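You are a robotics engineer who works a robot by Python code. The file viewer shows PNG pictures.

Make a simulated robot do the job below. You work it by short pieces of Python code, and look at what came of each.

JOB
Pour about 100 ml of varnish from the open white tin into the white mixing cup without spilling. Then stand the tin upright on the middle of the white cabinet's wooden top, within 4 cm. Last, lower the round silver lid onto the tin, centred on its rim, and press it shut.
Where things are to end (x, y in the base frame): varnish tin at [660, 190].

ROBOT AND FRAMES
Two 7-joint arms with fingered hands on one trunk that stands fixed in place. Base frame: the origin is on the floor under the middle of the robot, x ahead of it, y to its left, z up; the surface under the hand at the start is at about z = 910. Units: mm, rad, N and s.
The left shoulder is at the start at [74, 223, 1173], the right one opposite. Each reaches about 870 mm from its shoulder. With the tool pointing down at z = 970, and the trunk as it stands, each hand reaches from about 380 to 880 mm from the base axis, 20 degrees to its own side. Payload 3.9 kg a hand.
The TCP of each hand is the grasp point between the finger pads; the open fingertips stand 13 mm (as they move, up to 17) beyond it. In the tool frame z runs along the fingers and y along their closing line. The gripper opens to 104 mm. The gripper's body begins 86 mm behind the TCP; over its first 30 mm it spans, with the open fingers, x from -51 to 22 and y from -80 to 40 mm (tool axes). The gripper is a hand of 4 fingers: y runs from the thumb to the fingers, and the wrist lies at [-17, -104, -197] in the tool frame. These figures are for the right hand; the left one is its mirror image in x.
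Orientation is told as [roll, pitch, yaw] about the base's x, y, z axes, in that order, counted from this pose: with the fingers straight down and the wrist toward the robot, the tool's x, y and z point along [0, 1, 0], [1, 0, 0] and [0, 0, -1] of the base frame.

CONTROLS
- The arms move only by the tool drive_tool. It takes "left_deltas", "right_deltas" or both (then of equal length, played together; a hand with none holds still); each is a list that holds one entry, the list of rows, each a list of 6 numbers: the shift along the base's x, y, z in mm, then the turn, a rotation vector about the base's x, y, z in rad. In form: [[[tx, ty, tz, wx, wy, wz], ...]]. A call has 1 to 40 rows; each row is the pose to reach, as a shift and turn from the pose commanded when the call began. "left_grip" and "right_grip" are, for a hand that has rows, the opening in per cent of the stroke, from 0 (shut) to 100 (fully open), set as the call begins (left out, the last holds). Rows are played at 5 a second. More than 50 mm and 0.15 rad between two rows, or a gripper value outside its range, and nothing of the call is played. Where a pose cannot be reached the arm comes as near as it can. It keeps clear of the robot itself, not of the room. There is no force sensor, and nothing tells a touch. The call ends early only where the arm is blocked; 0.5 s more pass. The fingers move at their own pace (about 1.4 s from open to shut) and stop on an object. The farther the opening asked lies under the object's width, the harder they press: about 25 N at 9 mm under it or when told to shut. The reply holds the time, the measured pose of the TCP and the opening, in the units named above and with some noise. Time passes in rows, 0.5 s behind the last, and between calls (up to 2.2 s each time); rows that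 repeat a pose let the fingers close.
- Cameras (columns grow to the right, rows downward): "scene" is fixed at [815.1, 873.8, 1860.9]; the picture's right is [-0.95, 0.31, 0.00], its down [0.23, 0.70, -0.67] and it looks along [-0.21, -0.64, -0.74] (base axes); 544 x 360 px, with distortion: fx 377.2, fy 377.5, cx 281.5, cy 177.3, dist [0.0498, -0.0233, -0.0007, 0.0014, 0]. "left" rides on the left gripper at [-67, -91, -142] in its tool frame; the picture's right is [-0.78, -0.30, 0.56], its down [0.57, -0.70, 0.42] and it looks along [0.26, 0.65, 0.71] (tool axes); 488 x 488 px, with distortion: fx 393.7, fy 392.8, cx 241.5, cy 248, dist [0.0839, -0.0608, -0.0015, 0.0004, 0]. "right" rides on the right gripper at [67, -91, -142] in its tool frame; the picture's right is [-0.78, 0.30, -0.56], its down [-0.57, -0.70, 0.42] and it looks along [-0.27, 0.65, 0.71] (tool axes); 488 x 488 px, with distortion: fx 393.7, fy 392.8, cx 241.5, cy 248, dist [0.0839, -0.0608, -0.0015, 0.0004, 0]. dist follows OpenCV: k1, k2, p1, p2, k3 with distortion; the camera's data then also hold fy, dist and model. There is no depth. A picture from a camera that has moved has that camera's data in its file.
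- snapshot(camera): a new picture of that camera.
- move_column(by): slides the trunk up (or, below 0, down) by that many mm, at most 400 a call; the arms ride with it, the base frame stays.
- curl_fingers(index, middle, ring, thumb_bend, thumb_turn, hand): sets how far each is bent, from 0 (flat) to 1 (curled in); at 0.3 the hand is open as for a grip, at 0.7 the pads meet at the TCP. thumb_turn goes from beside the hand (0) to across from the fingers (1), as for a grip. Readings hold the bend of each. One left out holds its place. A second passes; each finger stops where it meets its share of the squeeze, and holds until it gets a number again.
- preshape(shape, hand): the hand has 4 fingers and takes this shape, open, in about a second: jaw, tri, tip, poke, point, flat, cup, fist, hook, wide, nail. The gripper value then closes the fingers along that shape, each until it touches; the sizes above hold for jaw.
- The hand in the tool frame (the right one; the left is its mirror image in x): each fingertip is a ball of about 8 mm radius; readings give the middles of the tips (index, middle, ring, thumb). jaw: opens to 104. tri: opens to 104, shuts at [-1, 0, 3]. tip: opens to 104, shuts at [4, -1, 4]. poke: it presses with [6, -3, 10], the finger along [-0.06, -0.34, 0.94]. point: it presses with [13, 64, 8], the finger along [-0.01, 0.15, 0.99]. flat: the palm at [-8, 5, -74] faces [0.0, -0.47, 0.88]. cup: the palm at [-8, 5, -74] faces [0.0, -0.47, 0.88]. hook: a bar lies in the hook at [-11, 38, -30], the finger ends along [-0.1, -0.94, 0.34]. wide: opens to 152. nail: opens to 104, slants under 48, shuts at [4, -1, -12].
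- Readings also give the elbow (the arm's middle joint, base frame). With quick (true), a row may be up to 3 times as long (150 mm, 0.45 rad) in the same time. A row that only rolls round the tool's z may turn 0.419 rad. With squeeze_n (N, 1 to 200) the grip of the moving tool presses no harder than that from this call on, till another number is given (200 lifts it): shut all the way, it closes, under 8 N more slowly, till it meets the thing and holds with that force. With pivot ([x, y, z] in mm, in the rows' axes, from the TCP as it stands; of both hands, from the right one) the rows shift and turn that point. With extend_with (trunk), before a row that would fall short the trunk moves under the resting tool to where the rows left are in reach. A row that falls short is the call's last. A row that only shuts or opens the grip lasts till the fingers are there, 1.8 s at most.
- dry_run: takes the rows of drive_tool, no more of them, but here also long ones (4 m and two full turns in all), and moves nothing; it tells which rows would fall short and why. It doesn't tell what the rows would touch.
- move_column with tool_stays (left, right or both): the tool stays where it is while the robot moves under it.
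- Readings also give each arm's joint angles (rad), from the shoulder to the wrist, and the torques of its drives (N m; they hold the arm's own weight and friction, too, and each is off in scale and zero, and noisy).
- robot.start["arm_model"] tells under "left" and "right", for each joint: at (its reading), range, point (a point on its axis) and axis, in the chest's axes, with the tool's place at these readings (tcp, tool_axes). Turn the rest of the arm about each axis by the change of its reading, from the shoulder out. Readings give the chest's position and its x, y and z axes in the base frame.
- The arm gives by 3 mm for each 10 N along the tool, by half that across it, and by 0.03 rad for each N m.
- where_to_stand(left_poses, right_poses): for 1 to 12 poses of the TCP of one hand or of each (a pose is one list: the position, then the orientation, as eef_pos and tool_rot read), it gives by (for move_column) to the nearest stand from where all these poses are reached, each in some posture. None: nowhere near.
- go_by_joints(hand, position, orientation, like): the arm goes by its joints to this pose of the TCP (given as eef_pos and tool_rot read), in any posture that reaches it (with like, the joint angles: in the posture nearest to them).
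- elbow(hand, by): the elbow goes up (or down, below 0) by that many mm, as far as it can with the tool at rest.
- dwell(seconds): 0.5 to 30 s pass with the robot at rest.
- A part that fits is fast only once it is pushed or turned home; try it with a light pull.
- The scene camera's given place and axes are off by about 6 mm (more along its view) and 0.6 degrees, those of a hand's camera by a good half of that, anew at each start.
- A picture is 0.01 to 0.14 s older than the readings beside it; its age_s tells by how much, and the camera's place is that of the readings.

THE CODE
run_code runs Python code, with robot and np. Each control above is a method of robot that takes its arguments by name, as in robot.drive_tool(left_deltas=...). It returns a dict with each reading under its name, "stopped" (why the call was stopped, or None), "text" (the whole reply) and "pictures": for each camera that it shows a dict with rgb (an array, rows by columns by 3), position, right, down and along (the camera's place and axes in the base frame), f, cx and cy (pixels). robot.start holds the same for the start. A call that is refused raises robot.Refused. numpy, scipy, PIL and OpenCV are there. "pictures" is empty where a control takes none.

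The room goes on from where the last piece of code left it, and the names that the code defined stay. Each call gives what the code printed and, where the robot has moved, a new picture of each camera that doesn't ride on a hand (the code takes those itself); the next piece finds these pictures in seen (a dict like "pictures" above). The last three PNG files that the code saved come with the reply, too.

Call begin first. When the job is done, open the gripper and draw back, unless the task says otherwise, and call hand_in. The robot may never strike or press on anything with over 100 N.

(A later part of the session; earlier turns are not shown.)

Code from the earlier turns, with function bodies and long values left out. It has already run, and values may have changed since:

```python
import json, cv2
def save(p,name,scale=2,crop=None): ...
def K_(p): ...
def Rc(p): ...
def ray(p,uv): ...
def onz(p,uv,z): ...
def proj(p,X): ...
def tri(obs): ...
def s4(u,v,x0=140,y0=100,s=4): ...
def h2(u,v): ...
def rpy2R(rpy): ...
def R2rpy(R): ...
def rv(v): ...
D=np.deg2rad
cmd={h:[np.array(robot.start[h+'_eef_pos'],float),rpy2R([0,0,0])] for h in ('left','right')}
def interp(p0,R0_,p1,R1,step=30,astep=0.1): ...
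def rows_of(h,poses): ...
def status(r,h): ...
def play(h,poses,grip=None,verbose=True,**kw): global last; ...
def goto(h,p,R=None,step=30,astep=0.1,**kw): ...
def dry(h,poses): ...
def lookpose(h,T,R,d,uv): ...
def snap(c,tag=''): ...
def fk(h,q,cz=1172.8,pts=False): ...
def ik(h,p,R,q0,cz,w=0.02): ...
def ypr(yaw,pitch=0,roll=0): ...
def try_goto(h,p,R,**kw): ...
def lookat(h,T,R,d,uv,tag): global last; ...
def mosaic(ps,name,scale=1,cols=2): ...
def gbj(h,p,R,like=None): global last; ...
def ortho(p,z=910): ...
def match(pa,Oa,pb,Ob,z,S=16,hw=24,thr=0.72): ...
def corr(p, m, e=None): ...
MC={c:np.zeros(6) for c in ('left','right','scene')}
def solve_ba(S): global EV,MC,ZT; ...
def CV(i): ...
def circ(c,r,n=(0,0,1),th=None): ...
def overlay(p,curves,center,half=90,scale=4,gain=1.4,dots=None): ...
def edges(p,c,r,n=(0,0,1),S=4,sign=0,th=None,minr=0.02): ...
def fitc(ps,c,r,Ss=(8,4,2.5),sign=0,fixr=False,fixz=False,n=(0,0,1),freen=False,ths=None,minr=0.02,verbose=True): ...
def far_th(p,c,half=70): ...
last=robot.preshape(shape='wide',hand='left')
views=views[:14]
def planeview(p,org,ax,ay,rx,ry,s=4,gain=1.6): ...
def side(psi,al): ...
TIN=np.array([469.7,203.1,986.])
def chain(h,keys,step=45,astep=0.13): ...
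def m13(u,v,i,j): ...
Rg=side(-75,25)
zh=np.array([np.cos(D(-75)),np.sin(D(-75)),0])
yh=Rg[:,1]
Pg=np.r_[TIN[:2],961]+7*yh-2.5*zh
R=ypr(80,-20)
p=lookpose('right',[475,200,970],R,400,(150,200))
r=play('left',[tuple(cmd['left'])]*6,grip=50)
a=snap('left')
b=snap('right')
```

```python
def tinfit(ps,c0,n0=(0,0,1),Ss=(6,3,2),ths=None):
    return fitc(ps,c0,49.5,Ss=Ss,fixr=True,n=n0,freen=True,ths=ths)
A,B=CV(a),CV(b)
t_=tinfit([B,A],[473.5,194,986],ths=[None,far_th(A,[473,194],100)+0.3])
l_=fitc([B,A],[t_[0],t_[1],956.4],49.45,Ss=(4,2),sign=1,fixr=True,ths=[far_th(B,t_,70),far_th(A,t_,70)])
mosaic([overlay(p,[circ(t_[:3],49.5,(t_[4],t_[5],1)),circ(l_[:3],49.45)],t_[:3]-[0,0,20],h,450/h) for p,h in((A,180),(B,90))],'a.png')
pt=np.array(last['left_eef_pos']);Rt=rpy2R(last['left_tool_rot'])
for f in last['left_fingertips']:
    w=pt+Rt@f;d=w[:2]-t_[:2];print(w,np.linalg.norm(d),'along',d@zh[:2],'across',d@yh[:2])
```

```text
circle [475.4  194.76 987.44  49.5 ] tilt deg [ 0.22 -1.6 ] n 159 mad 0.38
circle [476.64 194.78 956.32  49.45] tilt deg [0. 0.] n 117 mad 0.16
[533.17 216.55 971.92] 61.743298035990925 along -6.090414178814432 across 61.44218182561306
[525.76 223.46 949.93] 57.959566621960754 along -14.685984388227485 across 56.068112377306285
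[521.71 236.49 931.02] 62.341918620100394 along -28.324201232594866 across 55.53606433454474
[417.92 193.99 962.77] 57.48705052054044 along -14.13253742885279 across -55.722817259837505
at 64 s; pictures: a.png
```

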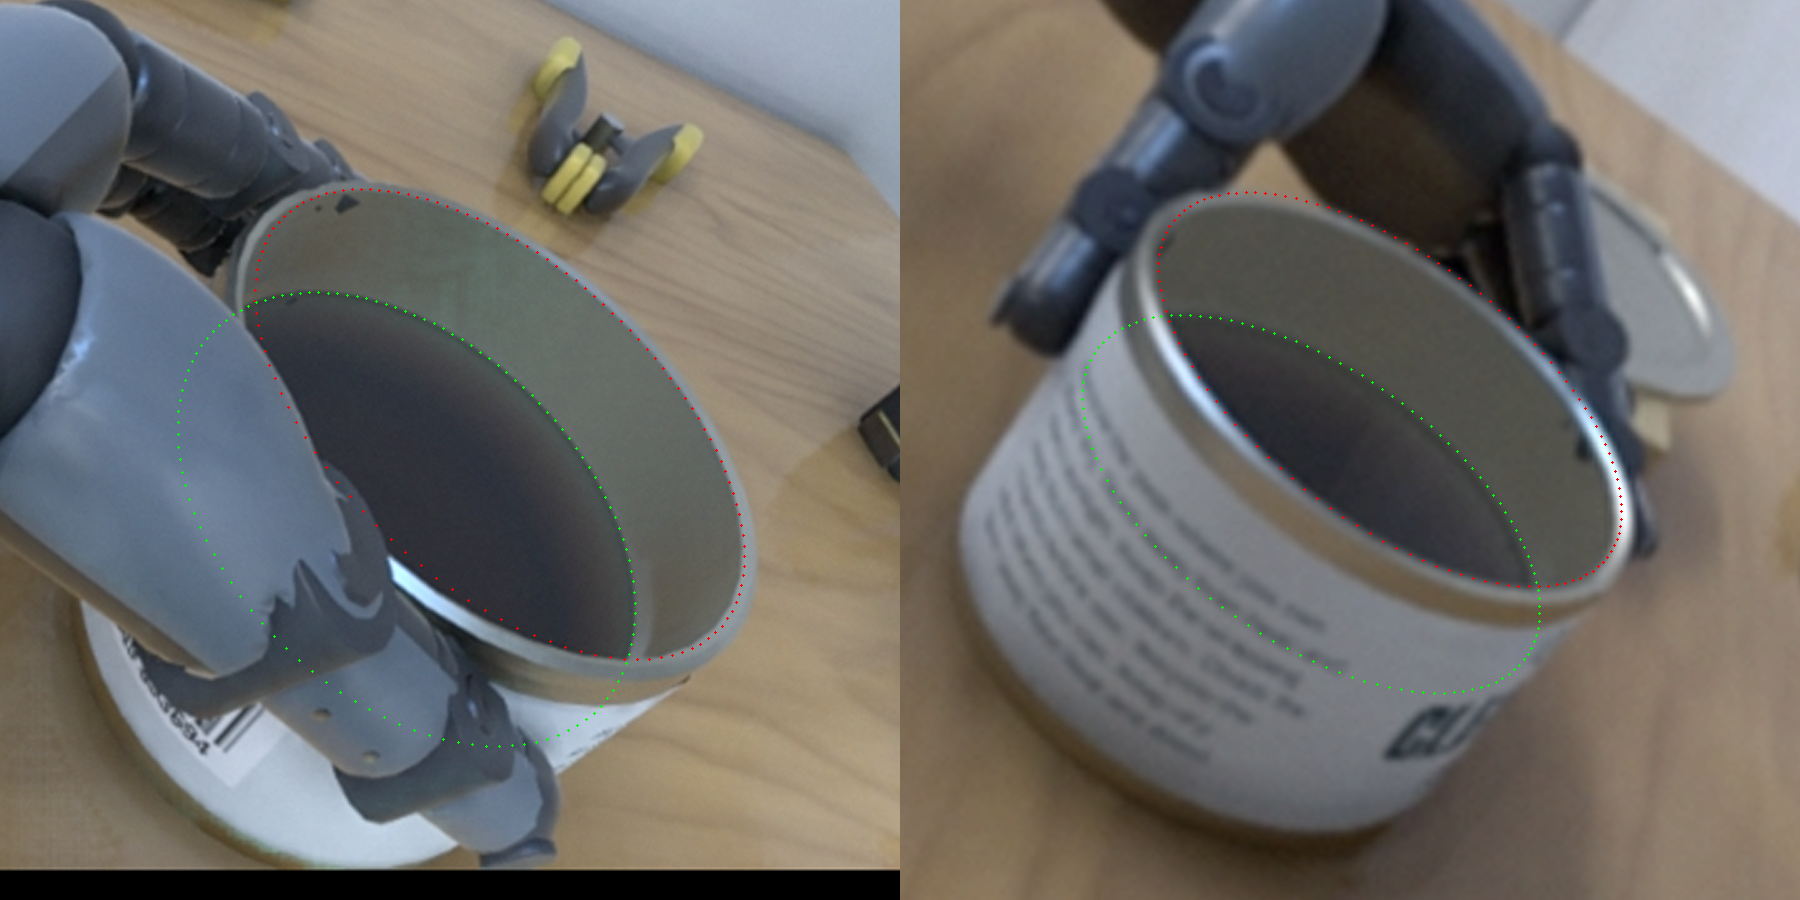

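```python
r=play('left',[tuple(cmd['left'])]*4,grip=84);print(r['left_fingertips'],r['left_bend'])
b=snap('right');B=CV(b)
t_=fitc([B],[475.4,194.8,986],49.5,Ss=(4,2,1.5),fixz=True,fixr=True,sign=1)
a=snap('left');A=CV(a)
t2=fitc([A],t_[:3],49.5,Ss=(4,3,2),fixz=True,fixr=True,sign=1,ths=[far_th(A,t_,110)-0.3])
mosaic([overlay(p,[circ(t_[:3],49.5),circ(t2[:3],49.5)],t_[:3]-[0,0,20],h,450/h) for p,h in((A,180),(B,90))],'a.png')
```

```text
left t 65.7 pos [475.8 208.1 960.8] rot [-1.132, 0.004, 0.262] open 129.9 err [-0.26 -0.49 -0.7 ] rerr [0.001, 0.005, 0.0] stopped None
[[-13.7, 70.9, -4.4], [11.0, 71.8, -3.8], [36.2, 72.2, -7.2], [-0.2, -73.3, -4.1]] [0.23, 0.23, 0.22, 0.06, 0.97]
circle [475.46 192.67 986.    49.5 ] tilt deg [0. 0.] n 112 mad 0.32
circle [475.35 194.24 986.    49.5 ] tilt deg [0. 0.] n 60 mad 0.01
at 66 s; pictures: scene, a.png
```

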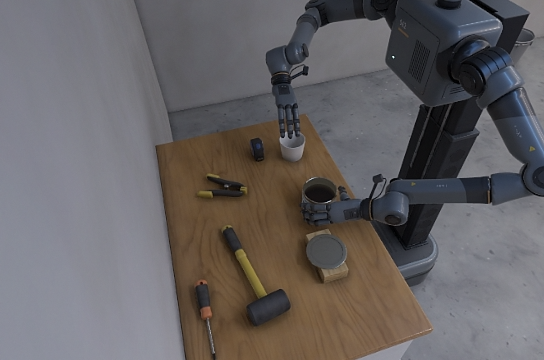

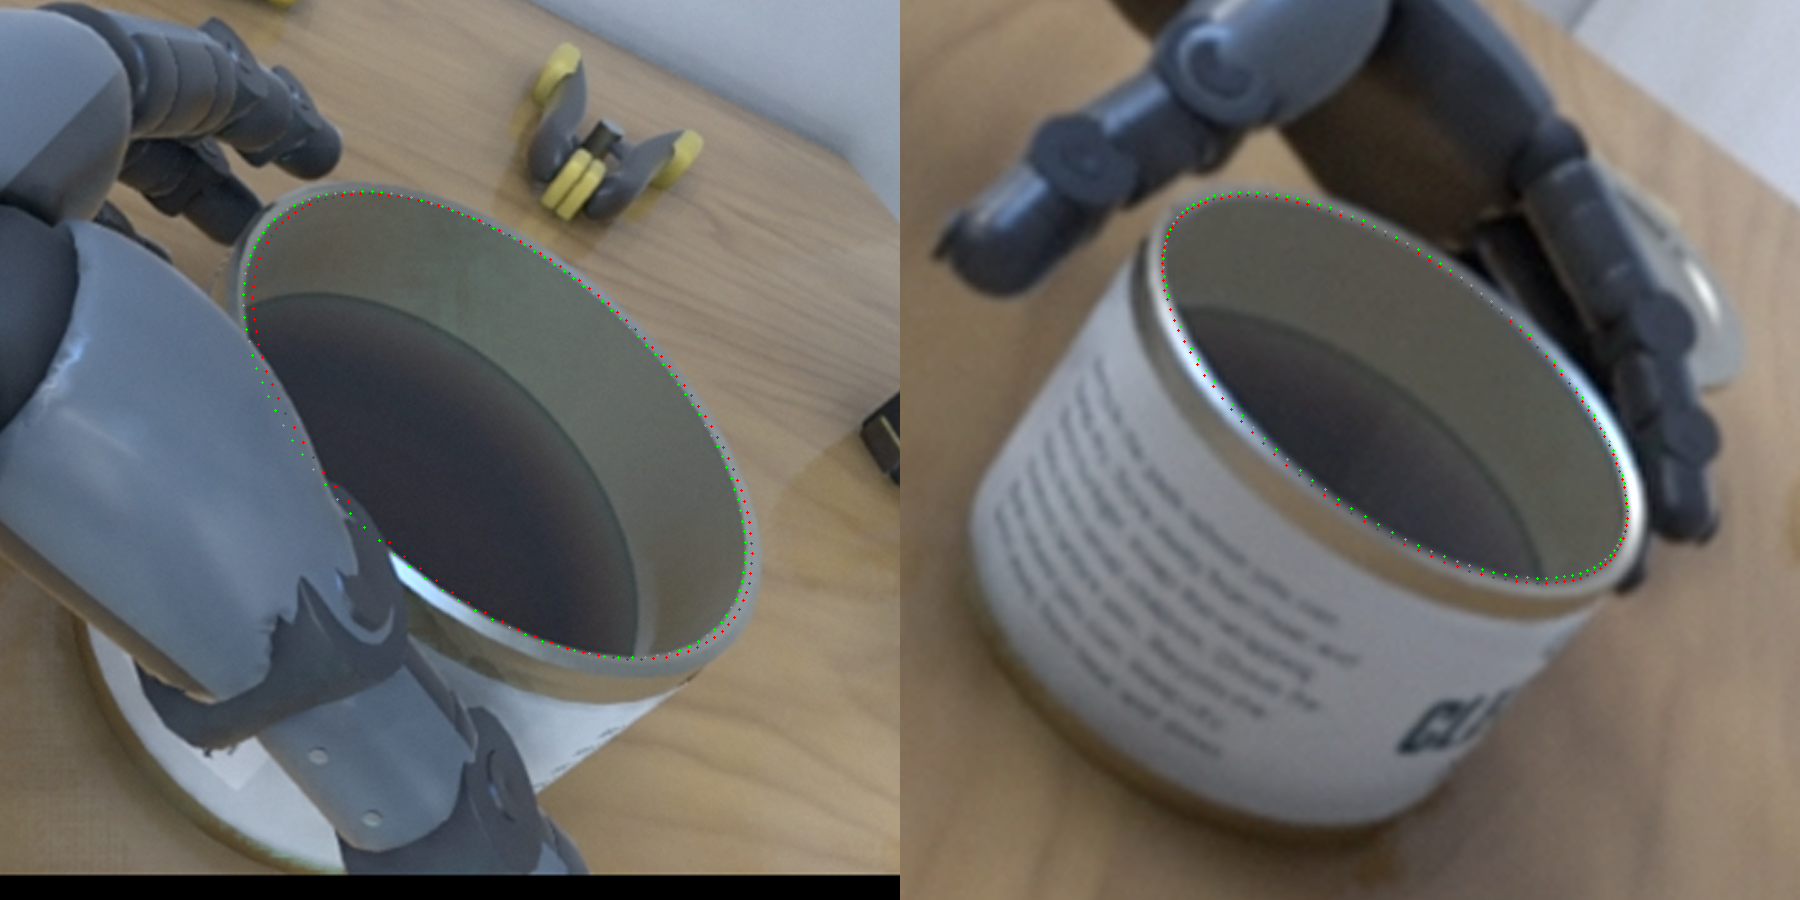

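```python
TIN=np.array([475.4,193.8,986.])
r=play('left',[tuple(cmd['left'])]*2,grip=92);print(r['left_fingertips'],r['left_bend'])
Rg=side(-75,20);Pg=np.r_[TIN[:2],961.5]+7*yh-3*zh
play('left',chain('left',[(Pg,Rg)],4,0.03))
r=play('left',[tuple(cmd['left'])]*3,grip=80);print(r['left_fingertips'],r['left_bend'],r['left_joint angles'])
def tin_now(c0,show=True):
    global a,b,A,B
    b=snap('right');B=CV(b);a=snap('left');A=CV(a)
    t1=fitc([B],c0,49.5,Ss=(5,3,1.5),fixz=True,fixr=True,sign=1)
    t2=fitc([A],t1[:3],49.5,Ss=(5,3,2),fixz=True,fixr=True,sign=1,ths=[far_th(A,t1,110)-0.3])
    if show: mosaic([overlay(p,[circ(t1[:3],49.5),circ(t2[:3],49.5)],t1[:3]-[0,0,20],h,450/h) for p,h in((A,180),(B,90))],'a.png')
    t=(t1[:3]+t2[:3])/2
    pt=np.array(last['left_eef_pos']);Rt=rpy2R(last['left_tool_rot'])
    print('rel',(t-pt)@yh,(t-pt)@zh)
    for f in last['left_fingertips']:
        w=pt+Rt@f;d=w[:2]-t[:2];print(w,'r %.1f along %.1f across %.1f'%(np.linalg.norm(d),d@zh[:2],d@yh[:2]))
    return t
t=tin_now(TIN)
```

```text
left t 66.7 pos [475.8 208.1 960.8] rot [-1.132, 0.004, 0.262] open 139.8 err [-0.26 -0.49 -0.7 ] rerr [0.001, 0.005, 0.0] stopped None
[[-14.0, 75.9, -8.9], [10.8, 77.4, -7.4], [37.1, 77.4, -11.8], [-0.3, -78.1, -10.4]] [0.19, 0.2, 0.17, 0.0, 0.96]
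left t 67.9 pos [481.9 198.6 961.4] rot [-1.221, 0.005, 0.262] open 139.9 err [ 0.51  0.09 -0.1 ] rerr [-0.001, 0.005, 0.0] stopped None
left t 70.0 pos [482.  198.6 961.2] rot [-1.221, 0.005, 0.262] open 120.1 err [ 0.61  0.09 -0.3 ] rerr [-0.001, 0.005, 0.0] stopped None
[[-13.2, 68.4, -1.6], [10.7, 69.6, -0.9], [36.5, 68.8, -4.7], [0.1, -69.2, -4.1]] [0.25, 0.25, 0.24, 0.0, 0.97] [-0.23, 1.098, -0.56, 2.023, 0.86, 0.124, 1.244]
circle [478.5  190.94 986.    49.5 ] tilt deg [0. 0.] n 111 mad 0.28
circle [477.94 194.07 986.    49.5 ] tilt deg [0. 0.] n 60 mad 0.02
rel -5.228553708356256 4.905952213717638
[548.91 213.42 973.81] r 73.7 along -1.9 across 73.7
[548.01 220.97 951.11] r 75.4 along -9.4 across 74.8
[543.91 232.72 928.18] r 77.0 along -21.8 across 73.9
[414.16 184.43 962.86] r 64.6 along -8.8 across -64.0
at 70 s; pictures: scene, a.png
```

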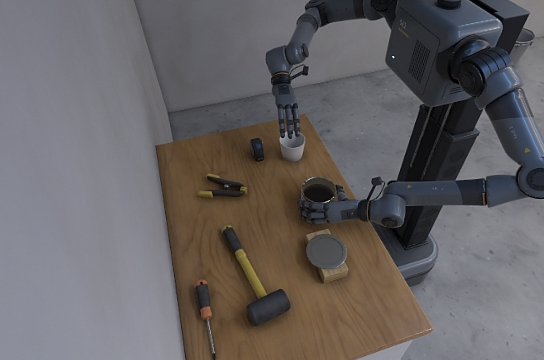

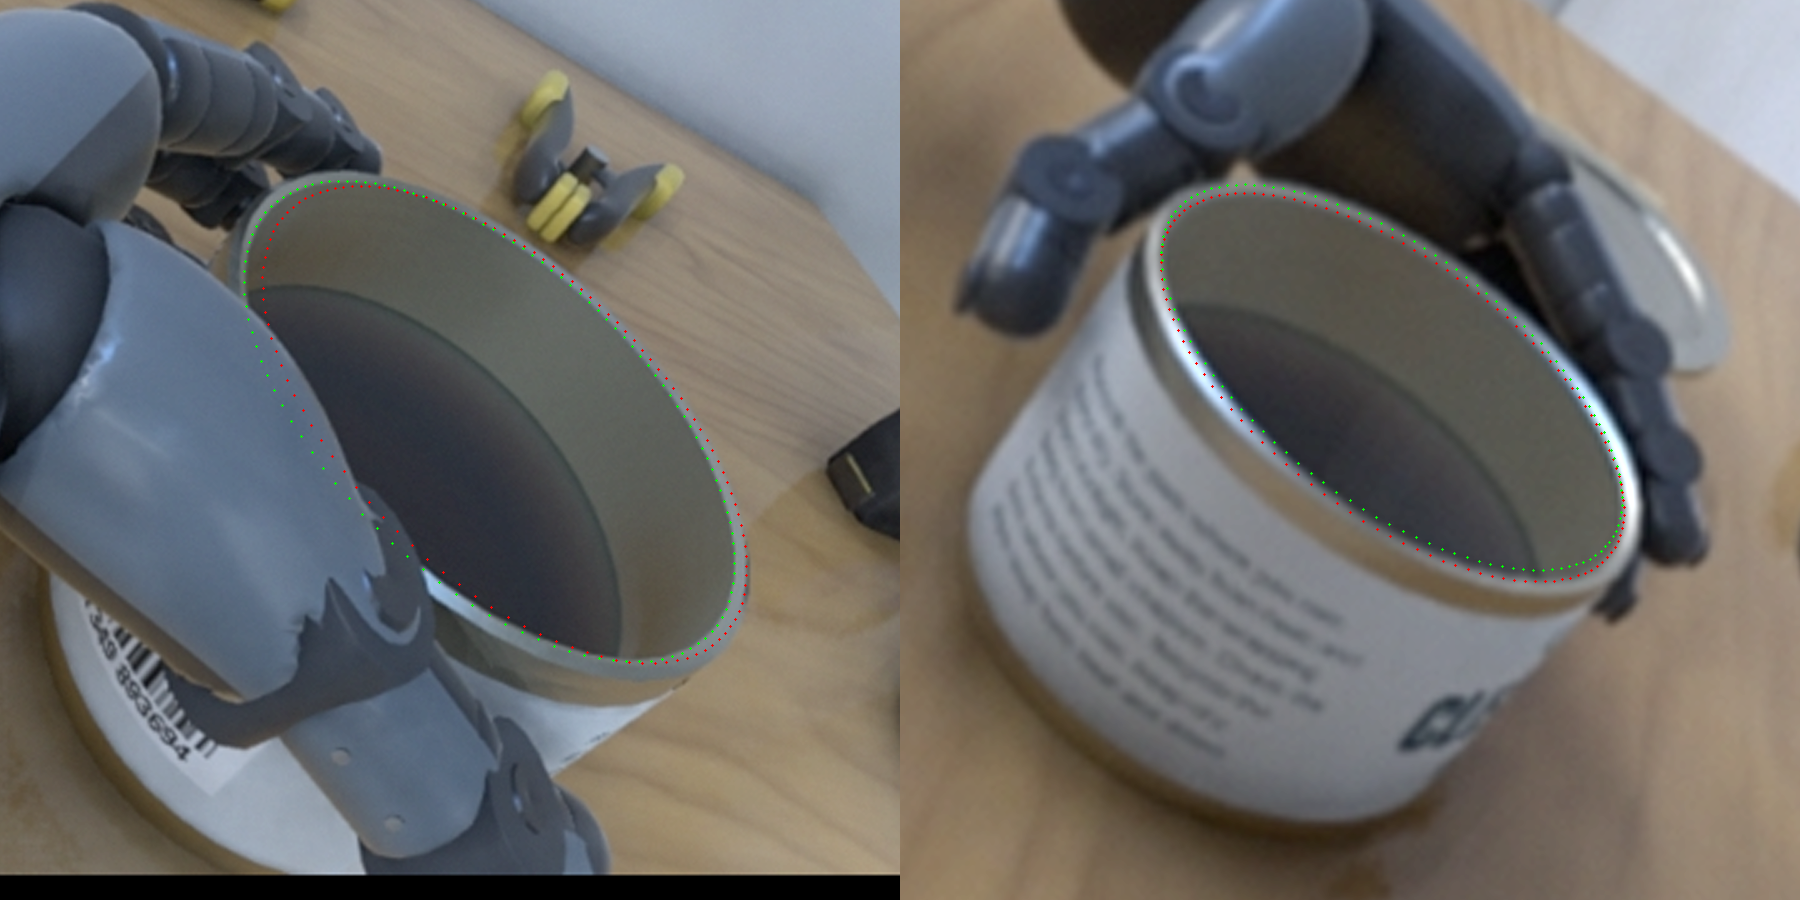

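```python
r=robot.curl_fingers(index=0.5,middle=0.5,ring=0.5,hand='left');last=r
last=robot.dwell(seconds=1.0);print(last['left_fingertips'],last['left_bend'],last['left_opening']);status(last,'left')
t=tin_now(t)
```

```text
[[-10.5, 44.1, 5.0], [10.8, 43.9, 3.6], [33.2, 40.0, 0.6], [-0.9, -70.6, -4.8]] [0.41, 0.43, 0.45, 0.0, 0.96] 100.5
left t 72.3 pos [481.6 198.9 961.3] rot [-1.22, -0.008, 0.262] open 100.5 err [ 0.21  0.39 -0.2 ] rerr [0.004, -0.007, 0.0] stopped None
circle [469.25 187.81 986.    49.5 ] tilt deg [0. 0.] n 106 mad 0.34
circle [469.86 188.96 986.    49.5 ] tilt deg [0. 0.] n 60 mad 0.23
rel -14.351114320618079 7.038273268697166
[526.28 202.28 969.79] r 58.4 along 1.3 across 58.4
[524.   210.61 950.27] r 58.8 along -7.4 across 58.3
[517.67 219.8  930.24] r 57.5 along -17.9 across 54.6
[412.3  184.66 963.23] r 57.4 along -11.2 across -56.3
at 72 s; pictures: scene, a.png
```

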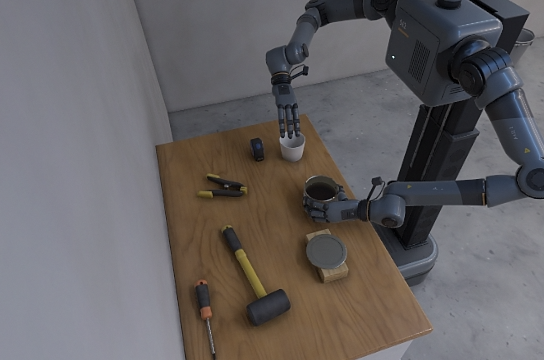

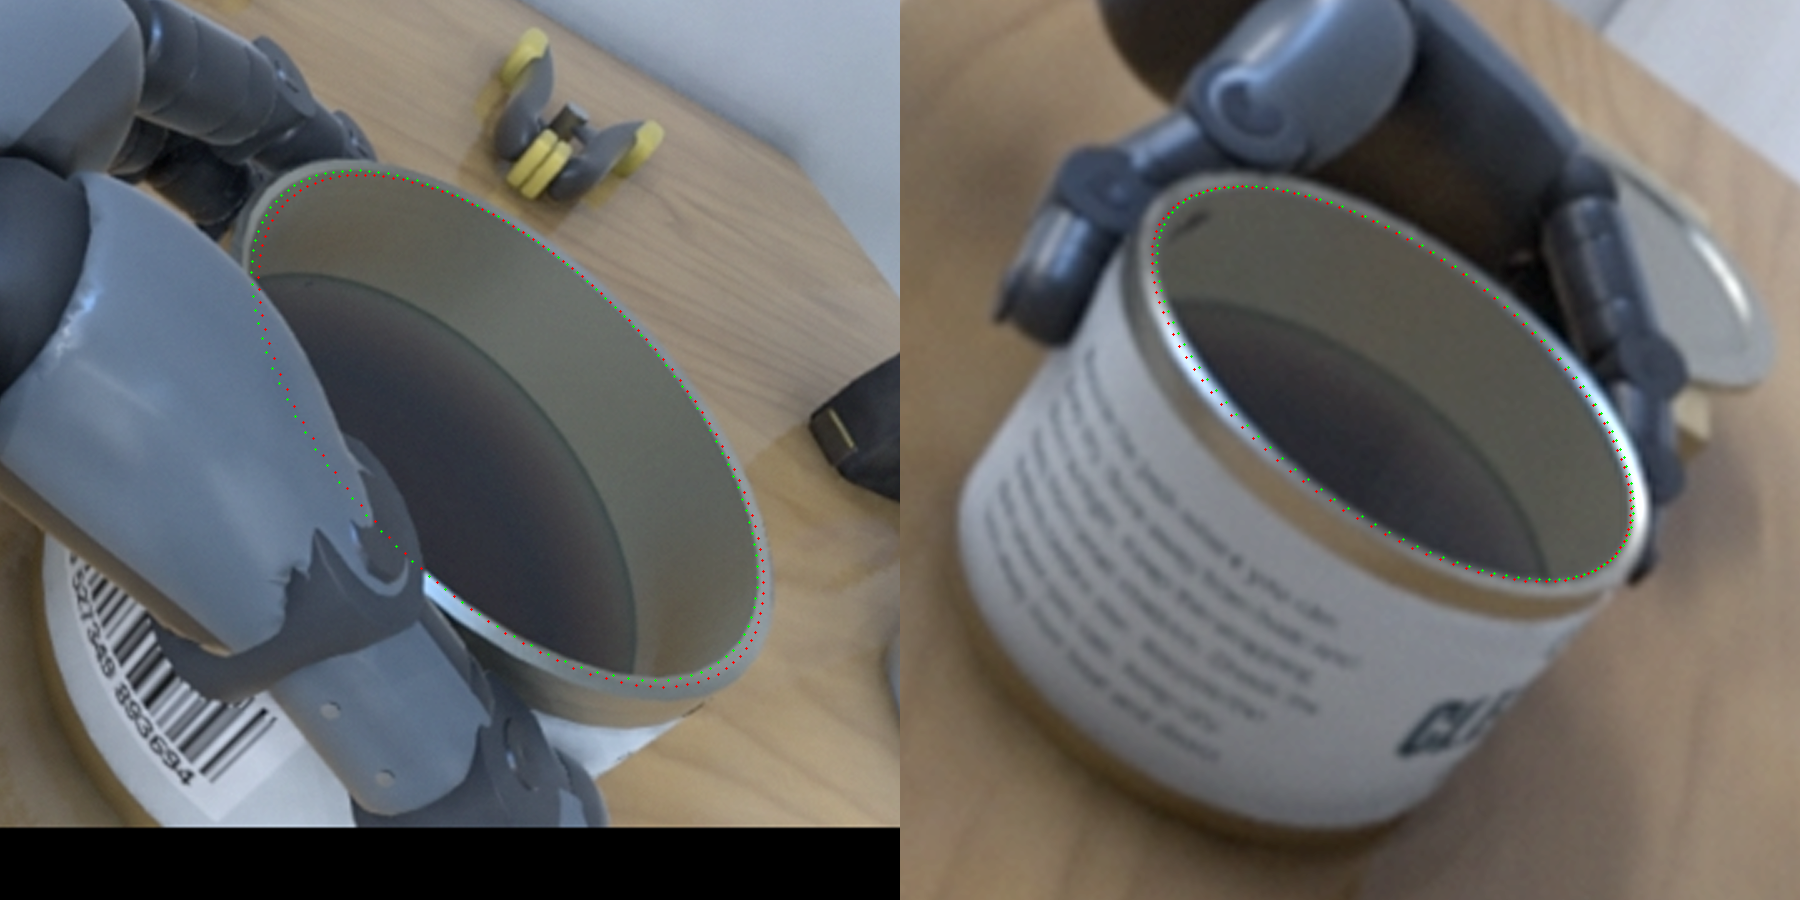

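```python
ref=a; tq0=np.array(last['left_joint torques'])
def slip(p,q,show=False):
    # shift of the label (barcode) patch in the left camera
    out=[]
    for (x0,y0,x1,y1) in ((110,385,190,465),(300,250,400,420)):
        g0=cv2.cvtColor(p['rgb'],cv2.COLOR_RGB2GRAY).astype('f4');g1=cv2.cvtColor(q['rgb'],cv2.COLOR_RGB2GRAY).astype('f4')
        g0=g0-cv2.GaussianBlur(g0,(0,0),3);g1=g1-cv2.GaussianBlur(g1,(0,0),3)
        c=cv2.matchTemplate(g1[y0-15:y1+15,x0-15:x1+15],g0[y0:y1,x0:x1],cv2.TM_CCOEFF_NORMED);j,i=np.unravel_index(c.argmax(),c.shape)
        dx=dy=0
        if 0<i<30 and 0<j<30:
            dx=(c[j,i-1]-c[j,i+1])/(2*(c[j,i-1]-2*c[j,i]+c[j,i+1]));dy=(c[j-1,i]-c[j+1,i])/(2*(c[j-1,i]-2*c[j,i]+c[j+1,i]))
        out.append((round(float(i-15+dx),1),round(float(j-15+dy),1),round(float(c.max()),2)))
    return out
goto('left',cmd['left'][0]+[0,0,12],step=3)
a1=snap('left');print(slip(ref,a1),last['left_fingertips'],last['left_bend'],np.array(last['left_joint torques'])-tq0)
last=robot.dwell(seconds=6)
a2=snap('left');print(slip(ref,a2),last['left_fingertips'],last['left_bend']);b=snap('right')
mosaic([ref,a1,a2,b],'a.png',1.5)
```

```text
left t 73.5 pos [481.  197.  972.8] rot [-1.218, -0.002, 0.262] open 95.9 err [-0.39 -1.51 -0.7 ] rerr [0.004, -0.001, 0.0] stopped None
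[(15.0, 3.0, 0.42), (7.0, 15.0, 0.2)] [[-11.2, 41.4, 4.1], [10.7, 38.2, 3.3], [31.6, 32.9, 0.0], [0.4, -68.6, -4.1]] [0.44, 0.47, 0.52, 0.0, 0.98] [ 0.92 -0.76  1.51  0.19 -0.28  0.75  0.1 ]
[(15.0, 9.0, 0.47), (-3.8, 0.9, 0.22)] [[-10.2, 38.8, 5.0], [10.8, 36.2, 2.3], [30.8, 31.1, -0.2], [0.6, -70.0, -4.6]] [0.45, 0.48, 0.53, 0.0, 0.97]
at 80 s; pictures: scene, a.png
```

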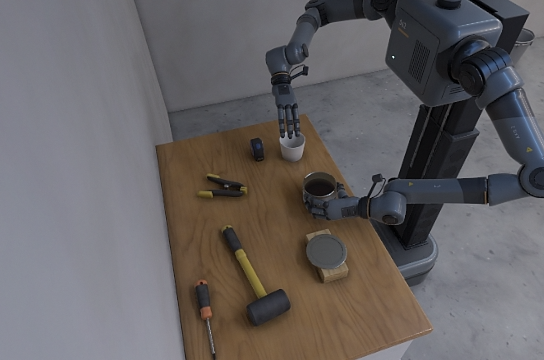

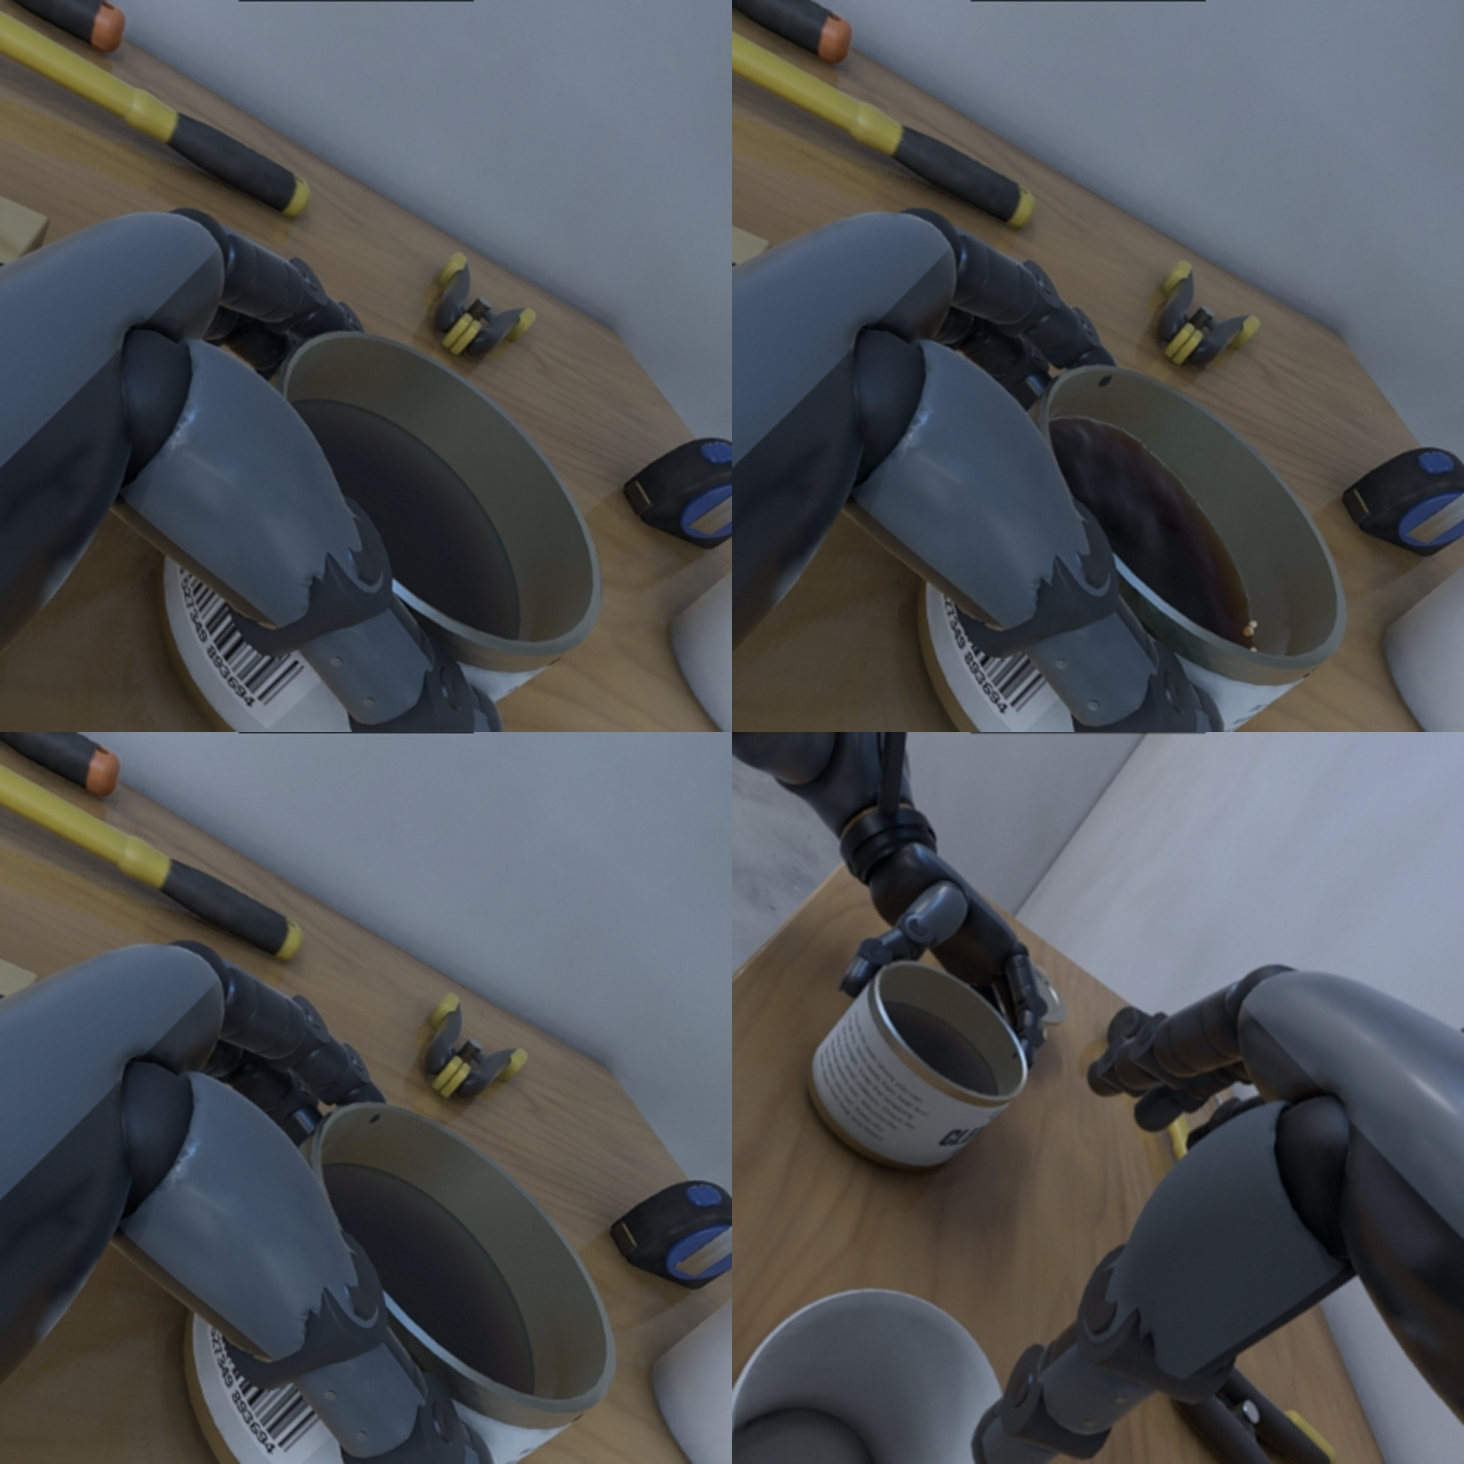

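```python
B=CV(b);A=CV(a2)
t1=fitc([B],[467,180,988],49.5,Ss=(8,5,3,1.5),fixr=True,sign=1,freen=True)
t3=fitc([B,A],t1[:3],49.5,Ss=(8,5,3,2),fixr=True,sign=1,freen=True,n=(t1[4],t1[5],1),ths=[None,far_th(A,t1,100)-0.3])
l_=fitc([B,A],[t3[0],t3[1],958],49.45,Ss=(6,4,2),sign=1,fixr=True,ths=[far_th(B,t3,70),far_th(A,t3,70)])
n3=np.array([t3[4],t3[5],1]);n3/=np.linalg.norm(n3)
mosaic([overlay(p,[circ(t3[:3],49.5,n3),circ(l_[:3],49.45),circ(t3[:3]-75*n3,52.5,n3)],t3[:3]-[0,0,20],h,450/h) for p,h in((A,180),(B,90))],'a.png')
print(t3[:3]-75*n3)
```

```text
circle [470.07 174.41 989.23  49.5 ] tilt deg [ 4.36 -1.15] n 114 mad 0.05
circle [470.19 175.14 988.8   49.5 ] tilt deg [ 4.45 -1.3 ] n 171 mad 0.07
circle [467.59 175.88 959.56  49.45] tilt deg [0. 0.] n 117 mad 0.23
[464.37 176.84 914.04]
at 80 s; pictures: a.png
```

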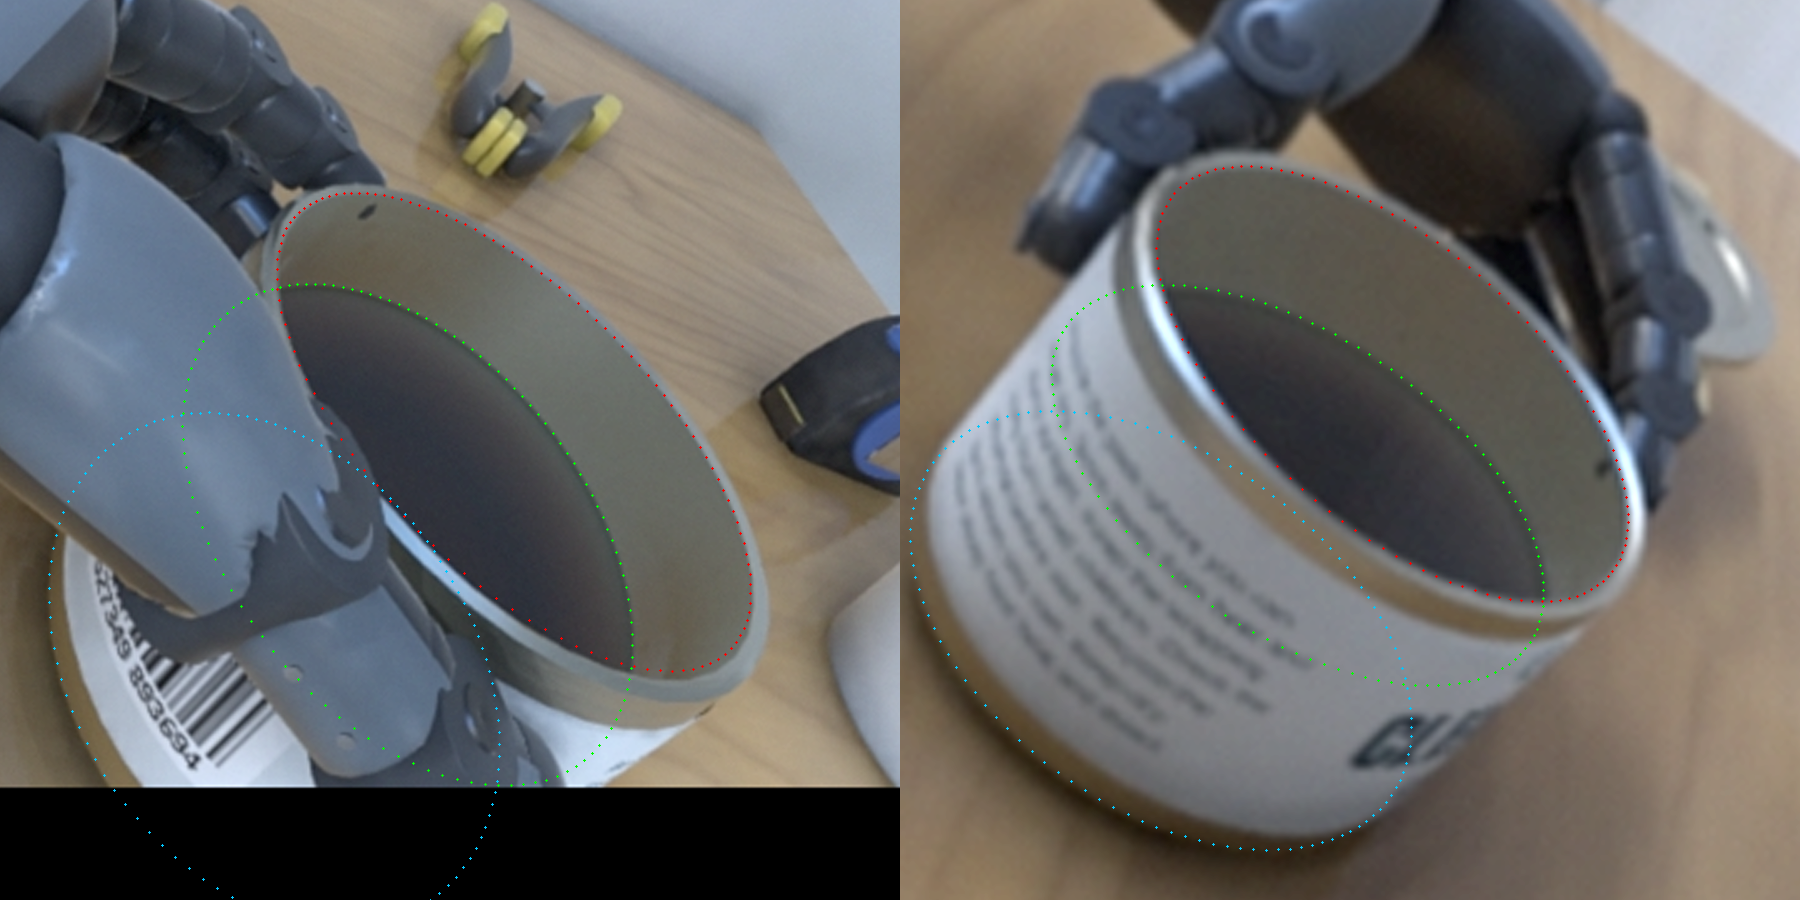

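```python
goto('left',cmd['left'][0]-[0,0,7],step=1.5)
b=snap('right');B=CV(b)
t1=fitc([B],t3[:3]-[2,0,2],49.5,Ss=(6,4,3,1.5),fixr=True,sign=1,freen=True)
print(last['left_fingertips'],last['left_bend'])
r=robot.curl_fingers(index=0.38,middle=0.42,ring=0.45,hand='left');last=r
r=robot.curl_fingers(index=0.25,middle=0.25,ring=0.25,hand='left');last=r
last=robot.dwell(seconds=1.0);print(last['left_fingertips'],last['left_bend'])
t=tin_now([t1[0]-1,t1[1],986])
```

```text
left t 81.2 pos [481.8 199.2 967.5] rot [-1.223, -0.011, 0.264] open 94.5 err [0.41 0.69 1.  ] rerr [0.002, -0.011, 0.002] stopped None
circle [468.38 176.48 986.99  49.5 ] tilt deg [2.45 0.6 ] n 115 mad 0.04
[[-9.9, 38.3, 5.2], [11.0, 35.5, 2.6], [32.5, 30.5, -0.4], [0.6, -70.5, -4.4]] [0.46, 0.49, 0.53, 0.0, 0.97]
[[-13.0, 66.7, -0.1], [11.5, 67.6, 3.7], [35.3, 66.8, -2.1], [0.8, -70.0, -3.3]] [0.25, 0.25, 0.25, 0.0, 0.97]
circle [470.53 173.34 986.    49.5 ] tilt deg [0. 0.] n 115 mad 0.39
circle [470.71 175.83 986.    49.5 ] tilt deg [0. 0.] n 60 mad 0.16
rel -14.89569403896583 19.73561493384248
[545.46 210.6  978.49] r 83.1 along -15.4 across 81.6
[545.07 215.42 954.16] r 84.9 along -20.2 across 82.5
[540.77 228.29 933.75] r 88.3 along -33.7 across 81.7
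[411.41 182.63 966.74] r 59.7 along -23.1 across -55.1
at 85 s; pictures: scene, a.png
```

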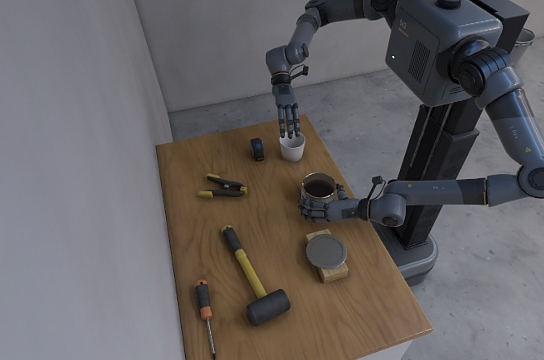

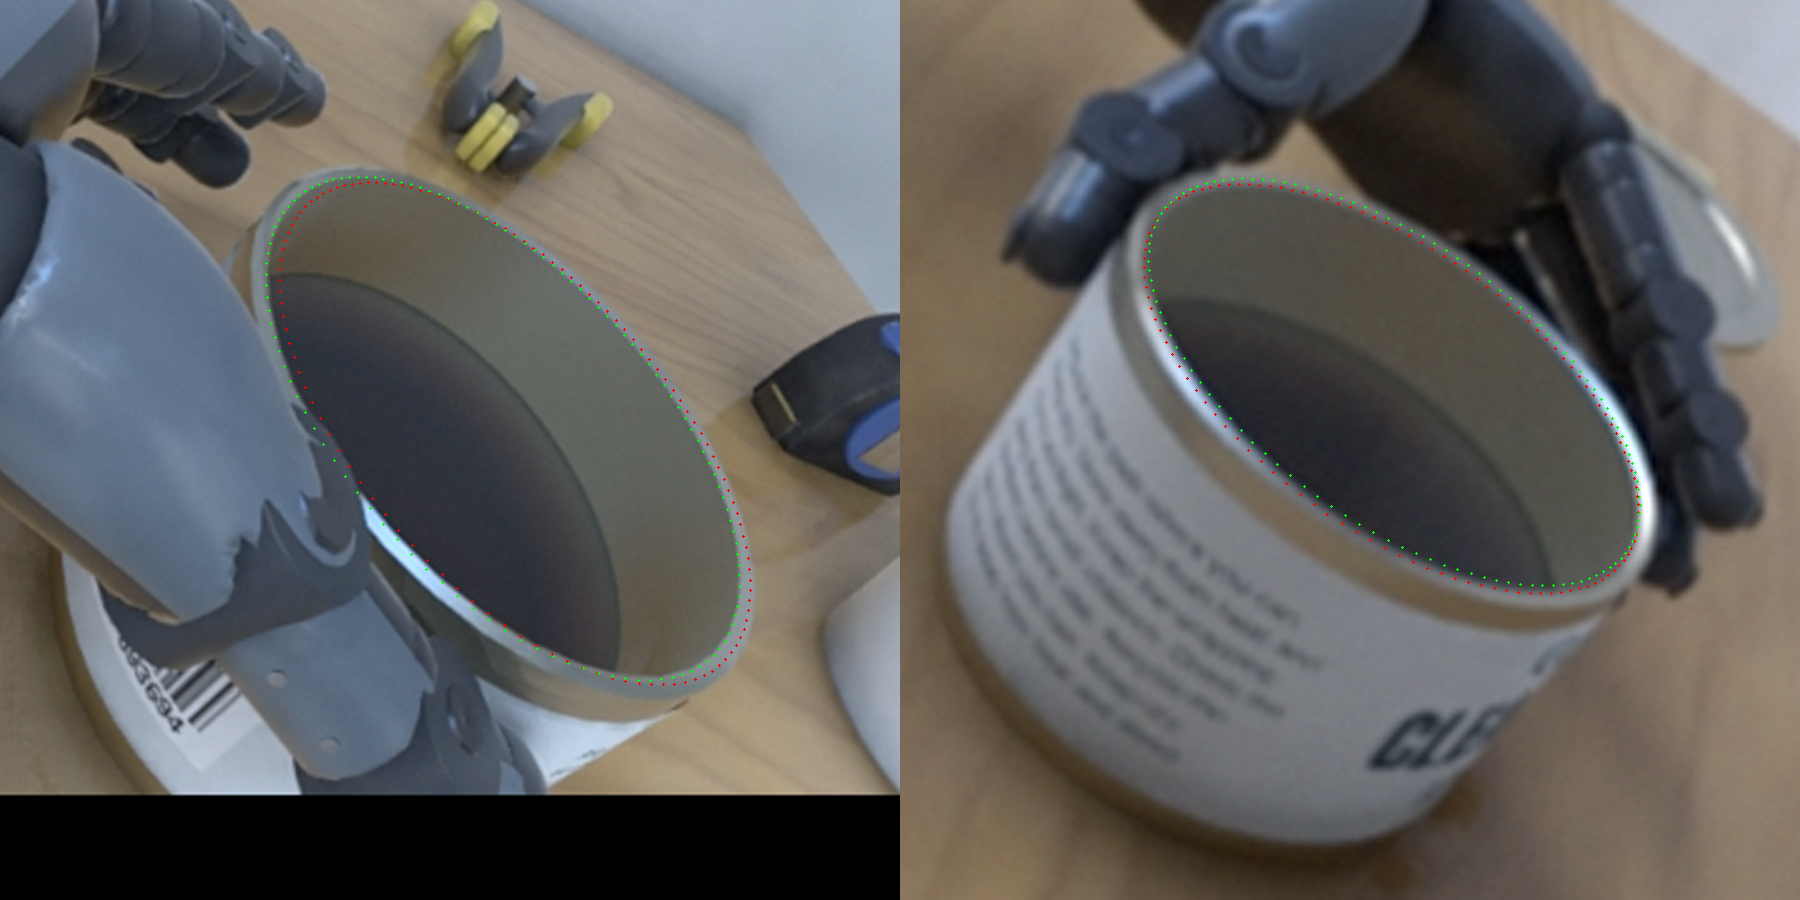

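```python
TIN=np.array([470.6,174.6,986.])
play('left',chain('left',[(cmd['left'][0]-5*zh-4*yh+[0,0,5],Rg),(cmd['left'][0]-8*zh-4*yh+[0,0,90],Rg)],15,0.1))
print(last['left_joint angles'])
try_goto('right',[520,-60,1170],ypr(75,-25))
try_goto('left',[500,290,1130],side(-80,55)); print(last['left_joint angles'])
try_goto('left',[560,330,1130],ypr(0)); print(last['left_joint angles'],last['left_elbow'])
R=ypr(80,-40);p=lookpose('right',[545,330,1160],R,360,(150,200));print(p)
try_goto('right',p,R)
def handview(n=1):
    i=snap('right','hand');views.pop()
    pt=np.array(last['left_eef_pos']);Rt=rpy2R(last['left_tool_rot'])
    print(last['left_fingertips'],last['left_bend'])
    return planeview(corr(i,MC['right']),pt-4*Rt[:,0],Rt[:,1],Rt[:,2],(-110,110),(-130,60))
out=[]
last=robot.curl_fingers(index=0.31,middle=0.31,ring=0.33,hand='left');out.append(handview())
last=robot.curl_fingers(index=0.41,middle=0.41,ring=0.45,hand='left');out.append(handview())
last=robot.curl_fingers(thumb_bend=0.0,hand='left');out.append(handview())
last=robot.curl_fingers(thumb_bend=0.15,hand='left');out.append(handview())
mosaic(out,'a.png')
```

```text
left t 86.4 pos [ 475.3  203.1 1057.5] rot [-1.222, 0.004, 0.262] open 122.0 err [-0.15 -2.1   1.  ] rerr [-0.001, 0.004, 0.0] stopped None
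[-0.412, 1.176, -0.251, 2.272, 0.88, -0.042, 1.344]
right t 87.6 pos [ 516.2  -56.7 1167.8] rot [-0.005, -0.438, 1.313] open 103.7 err [-3.8  3.3 -2.2] rerr [0.0, -0.005, 0.002] stopped None
left t 89.3 pos [ 499.7  289.6 1131.3] rot [-0.611, 0.001, 0.176] open 122.0 err [-0.3 -0.4  1.3] rerr [-0.0, 0.001, 0.001] stopped None
[-0.815, 1.73, 0.531, 2.3, 1.309, -0.403, 1.169]
left t 91.0 pos [ 560.9  329.7 1129.6] rot [0.0, -0.001, -0.005] open 122.0 err [ 0.9 -0.3 -0.4] rerr [-0.0, -0.001, -0.005] stopped None
[-0.773, 2.21, 0.513, 2.087, 1.241, -0.565, 1.08] [153.4, 459.7, 1460.9]
[ 572.45  128.56 1171.66]
right t 93.1 pos [ 572.8  128.4 1171.8] rot [0.002, -0.703, 1.392] open 103.7 err [ 0.35 -0.16  0.14] rerr [0.005, 0.001, -0.003] stopped None
[[-12.3, 57.1, 4.2], [11.3, 58.3, 4.2], [34.2, 56.2, -0.2], [0.8, -70.0, -3.3]] [0.32, 0.31, 0.33, 0.0, 0.97]
[[-11.6, 57.5, 3.1], [11.5, 46.4, 4.0], [33.2, 41.7, 1.6], [0.8, -70.0, -3.3]] [0.31, 0.41, 0.44, 0.0, 0.97]
[[-11.6, 57.5, 3.1], [11.5, 46.4, 4.0], [32.9, 39.7, 0.0], [1.7, -75.9, -7.4]] [0.31, 0.41, 0.45, 0.02, 0.97]
[[-11.6, 57.5, 3.1], [11.5, 46.4, 4.0], [32.9, 39.7, 0.0], [0.6, -71.0, -3.3]] [0.31, 0.41, 0.45, 0.2, 0.97]
at 97 s; pictures: scene, a.png
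```

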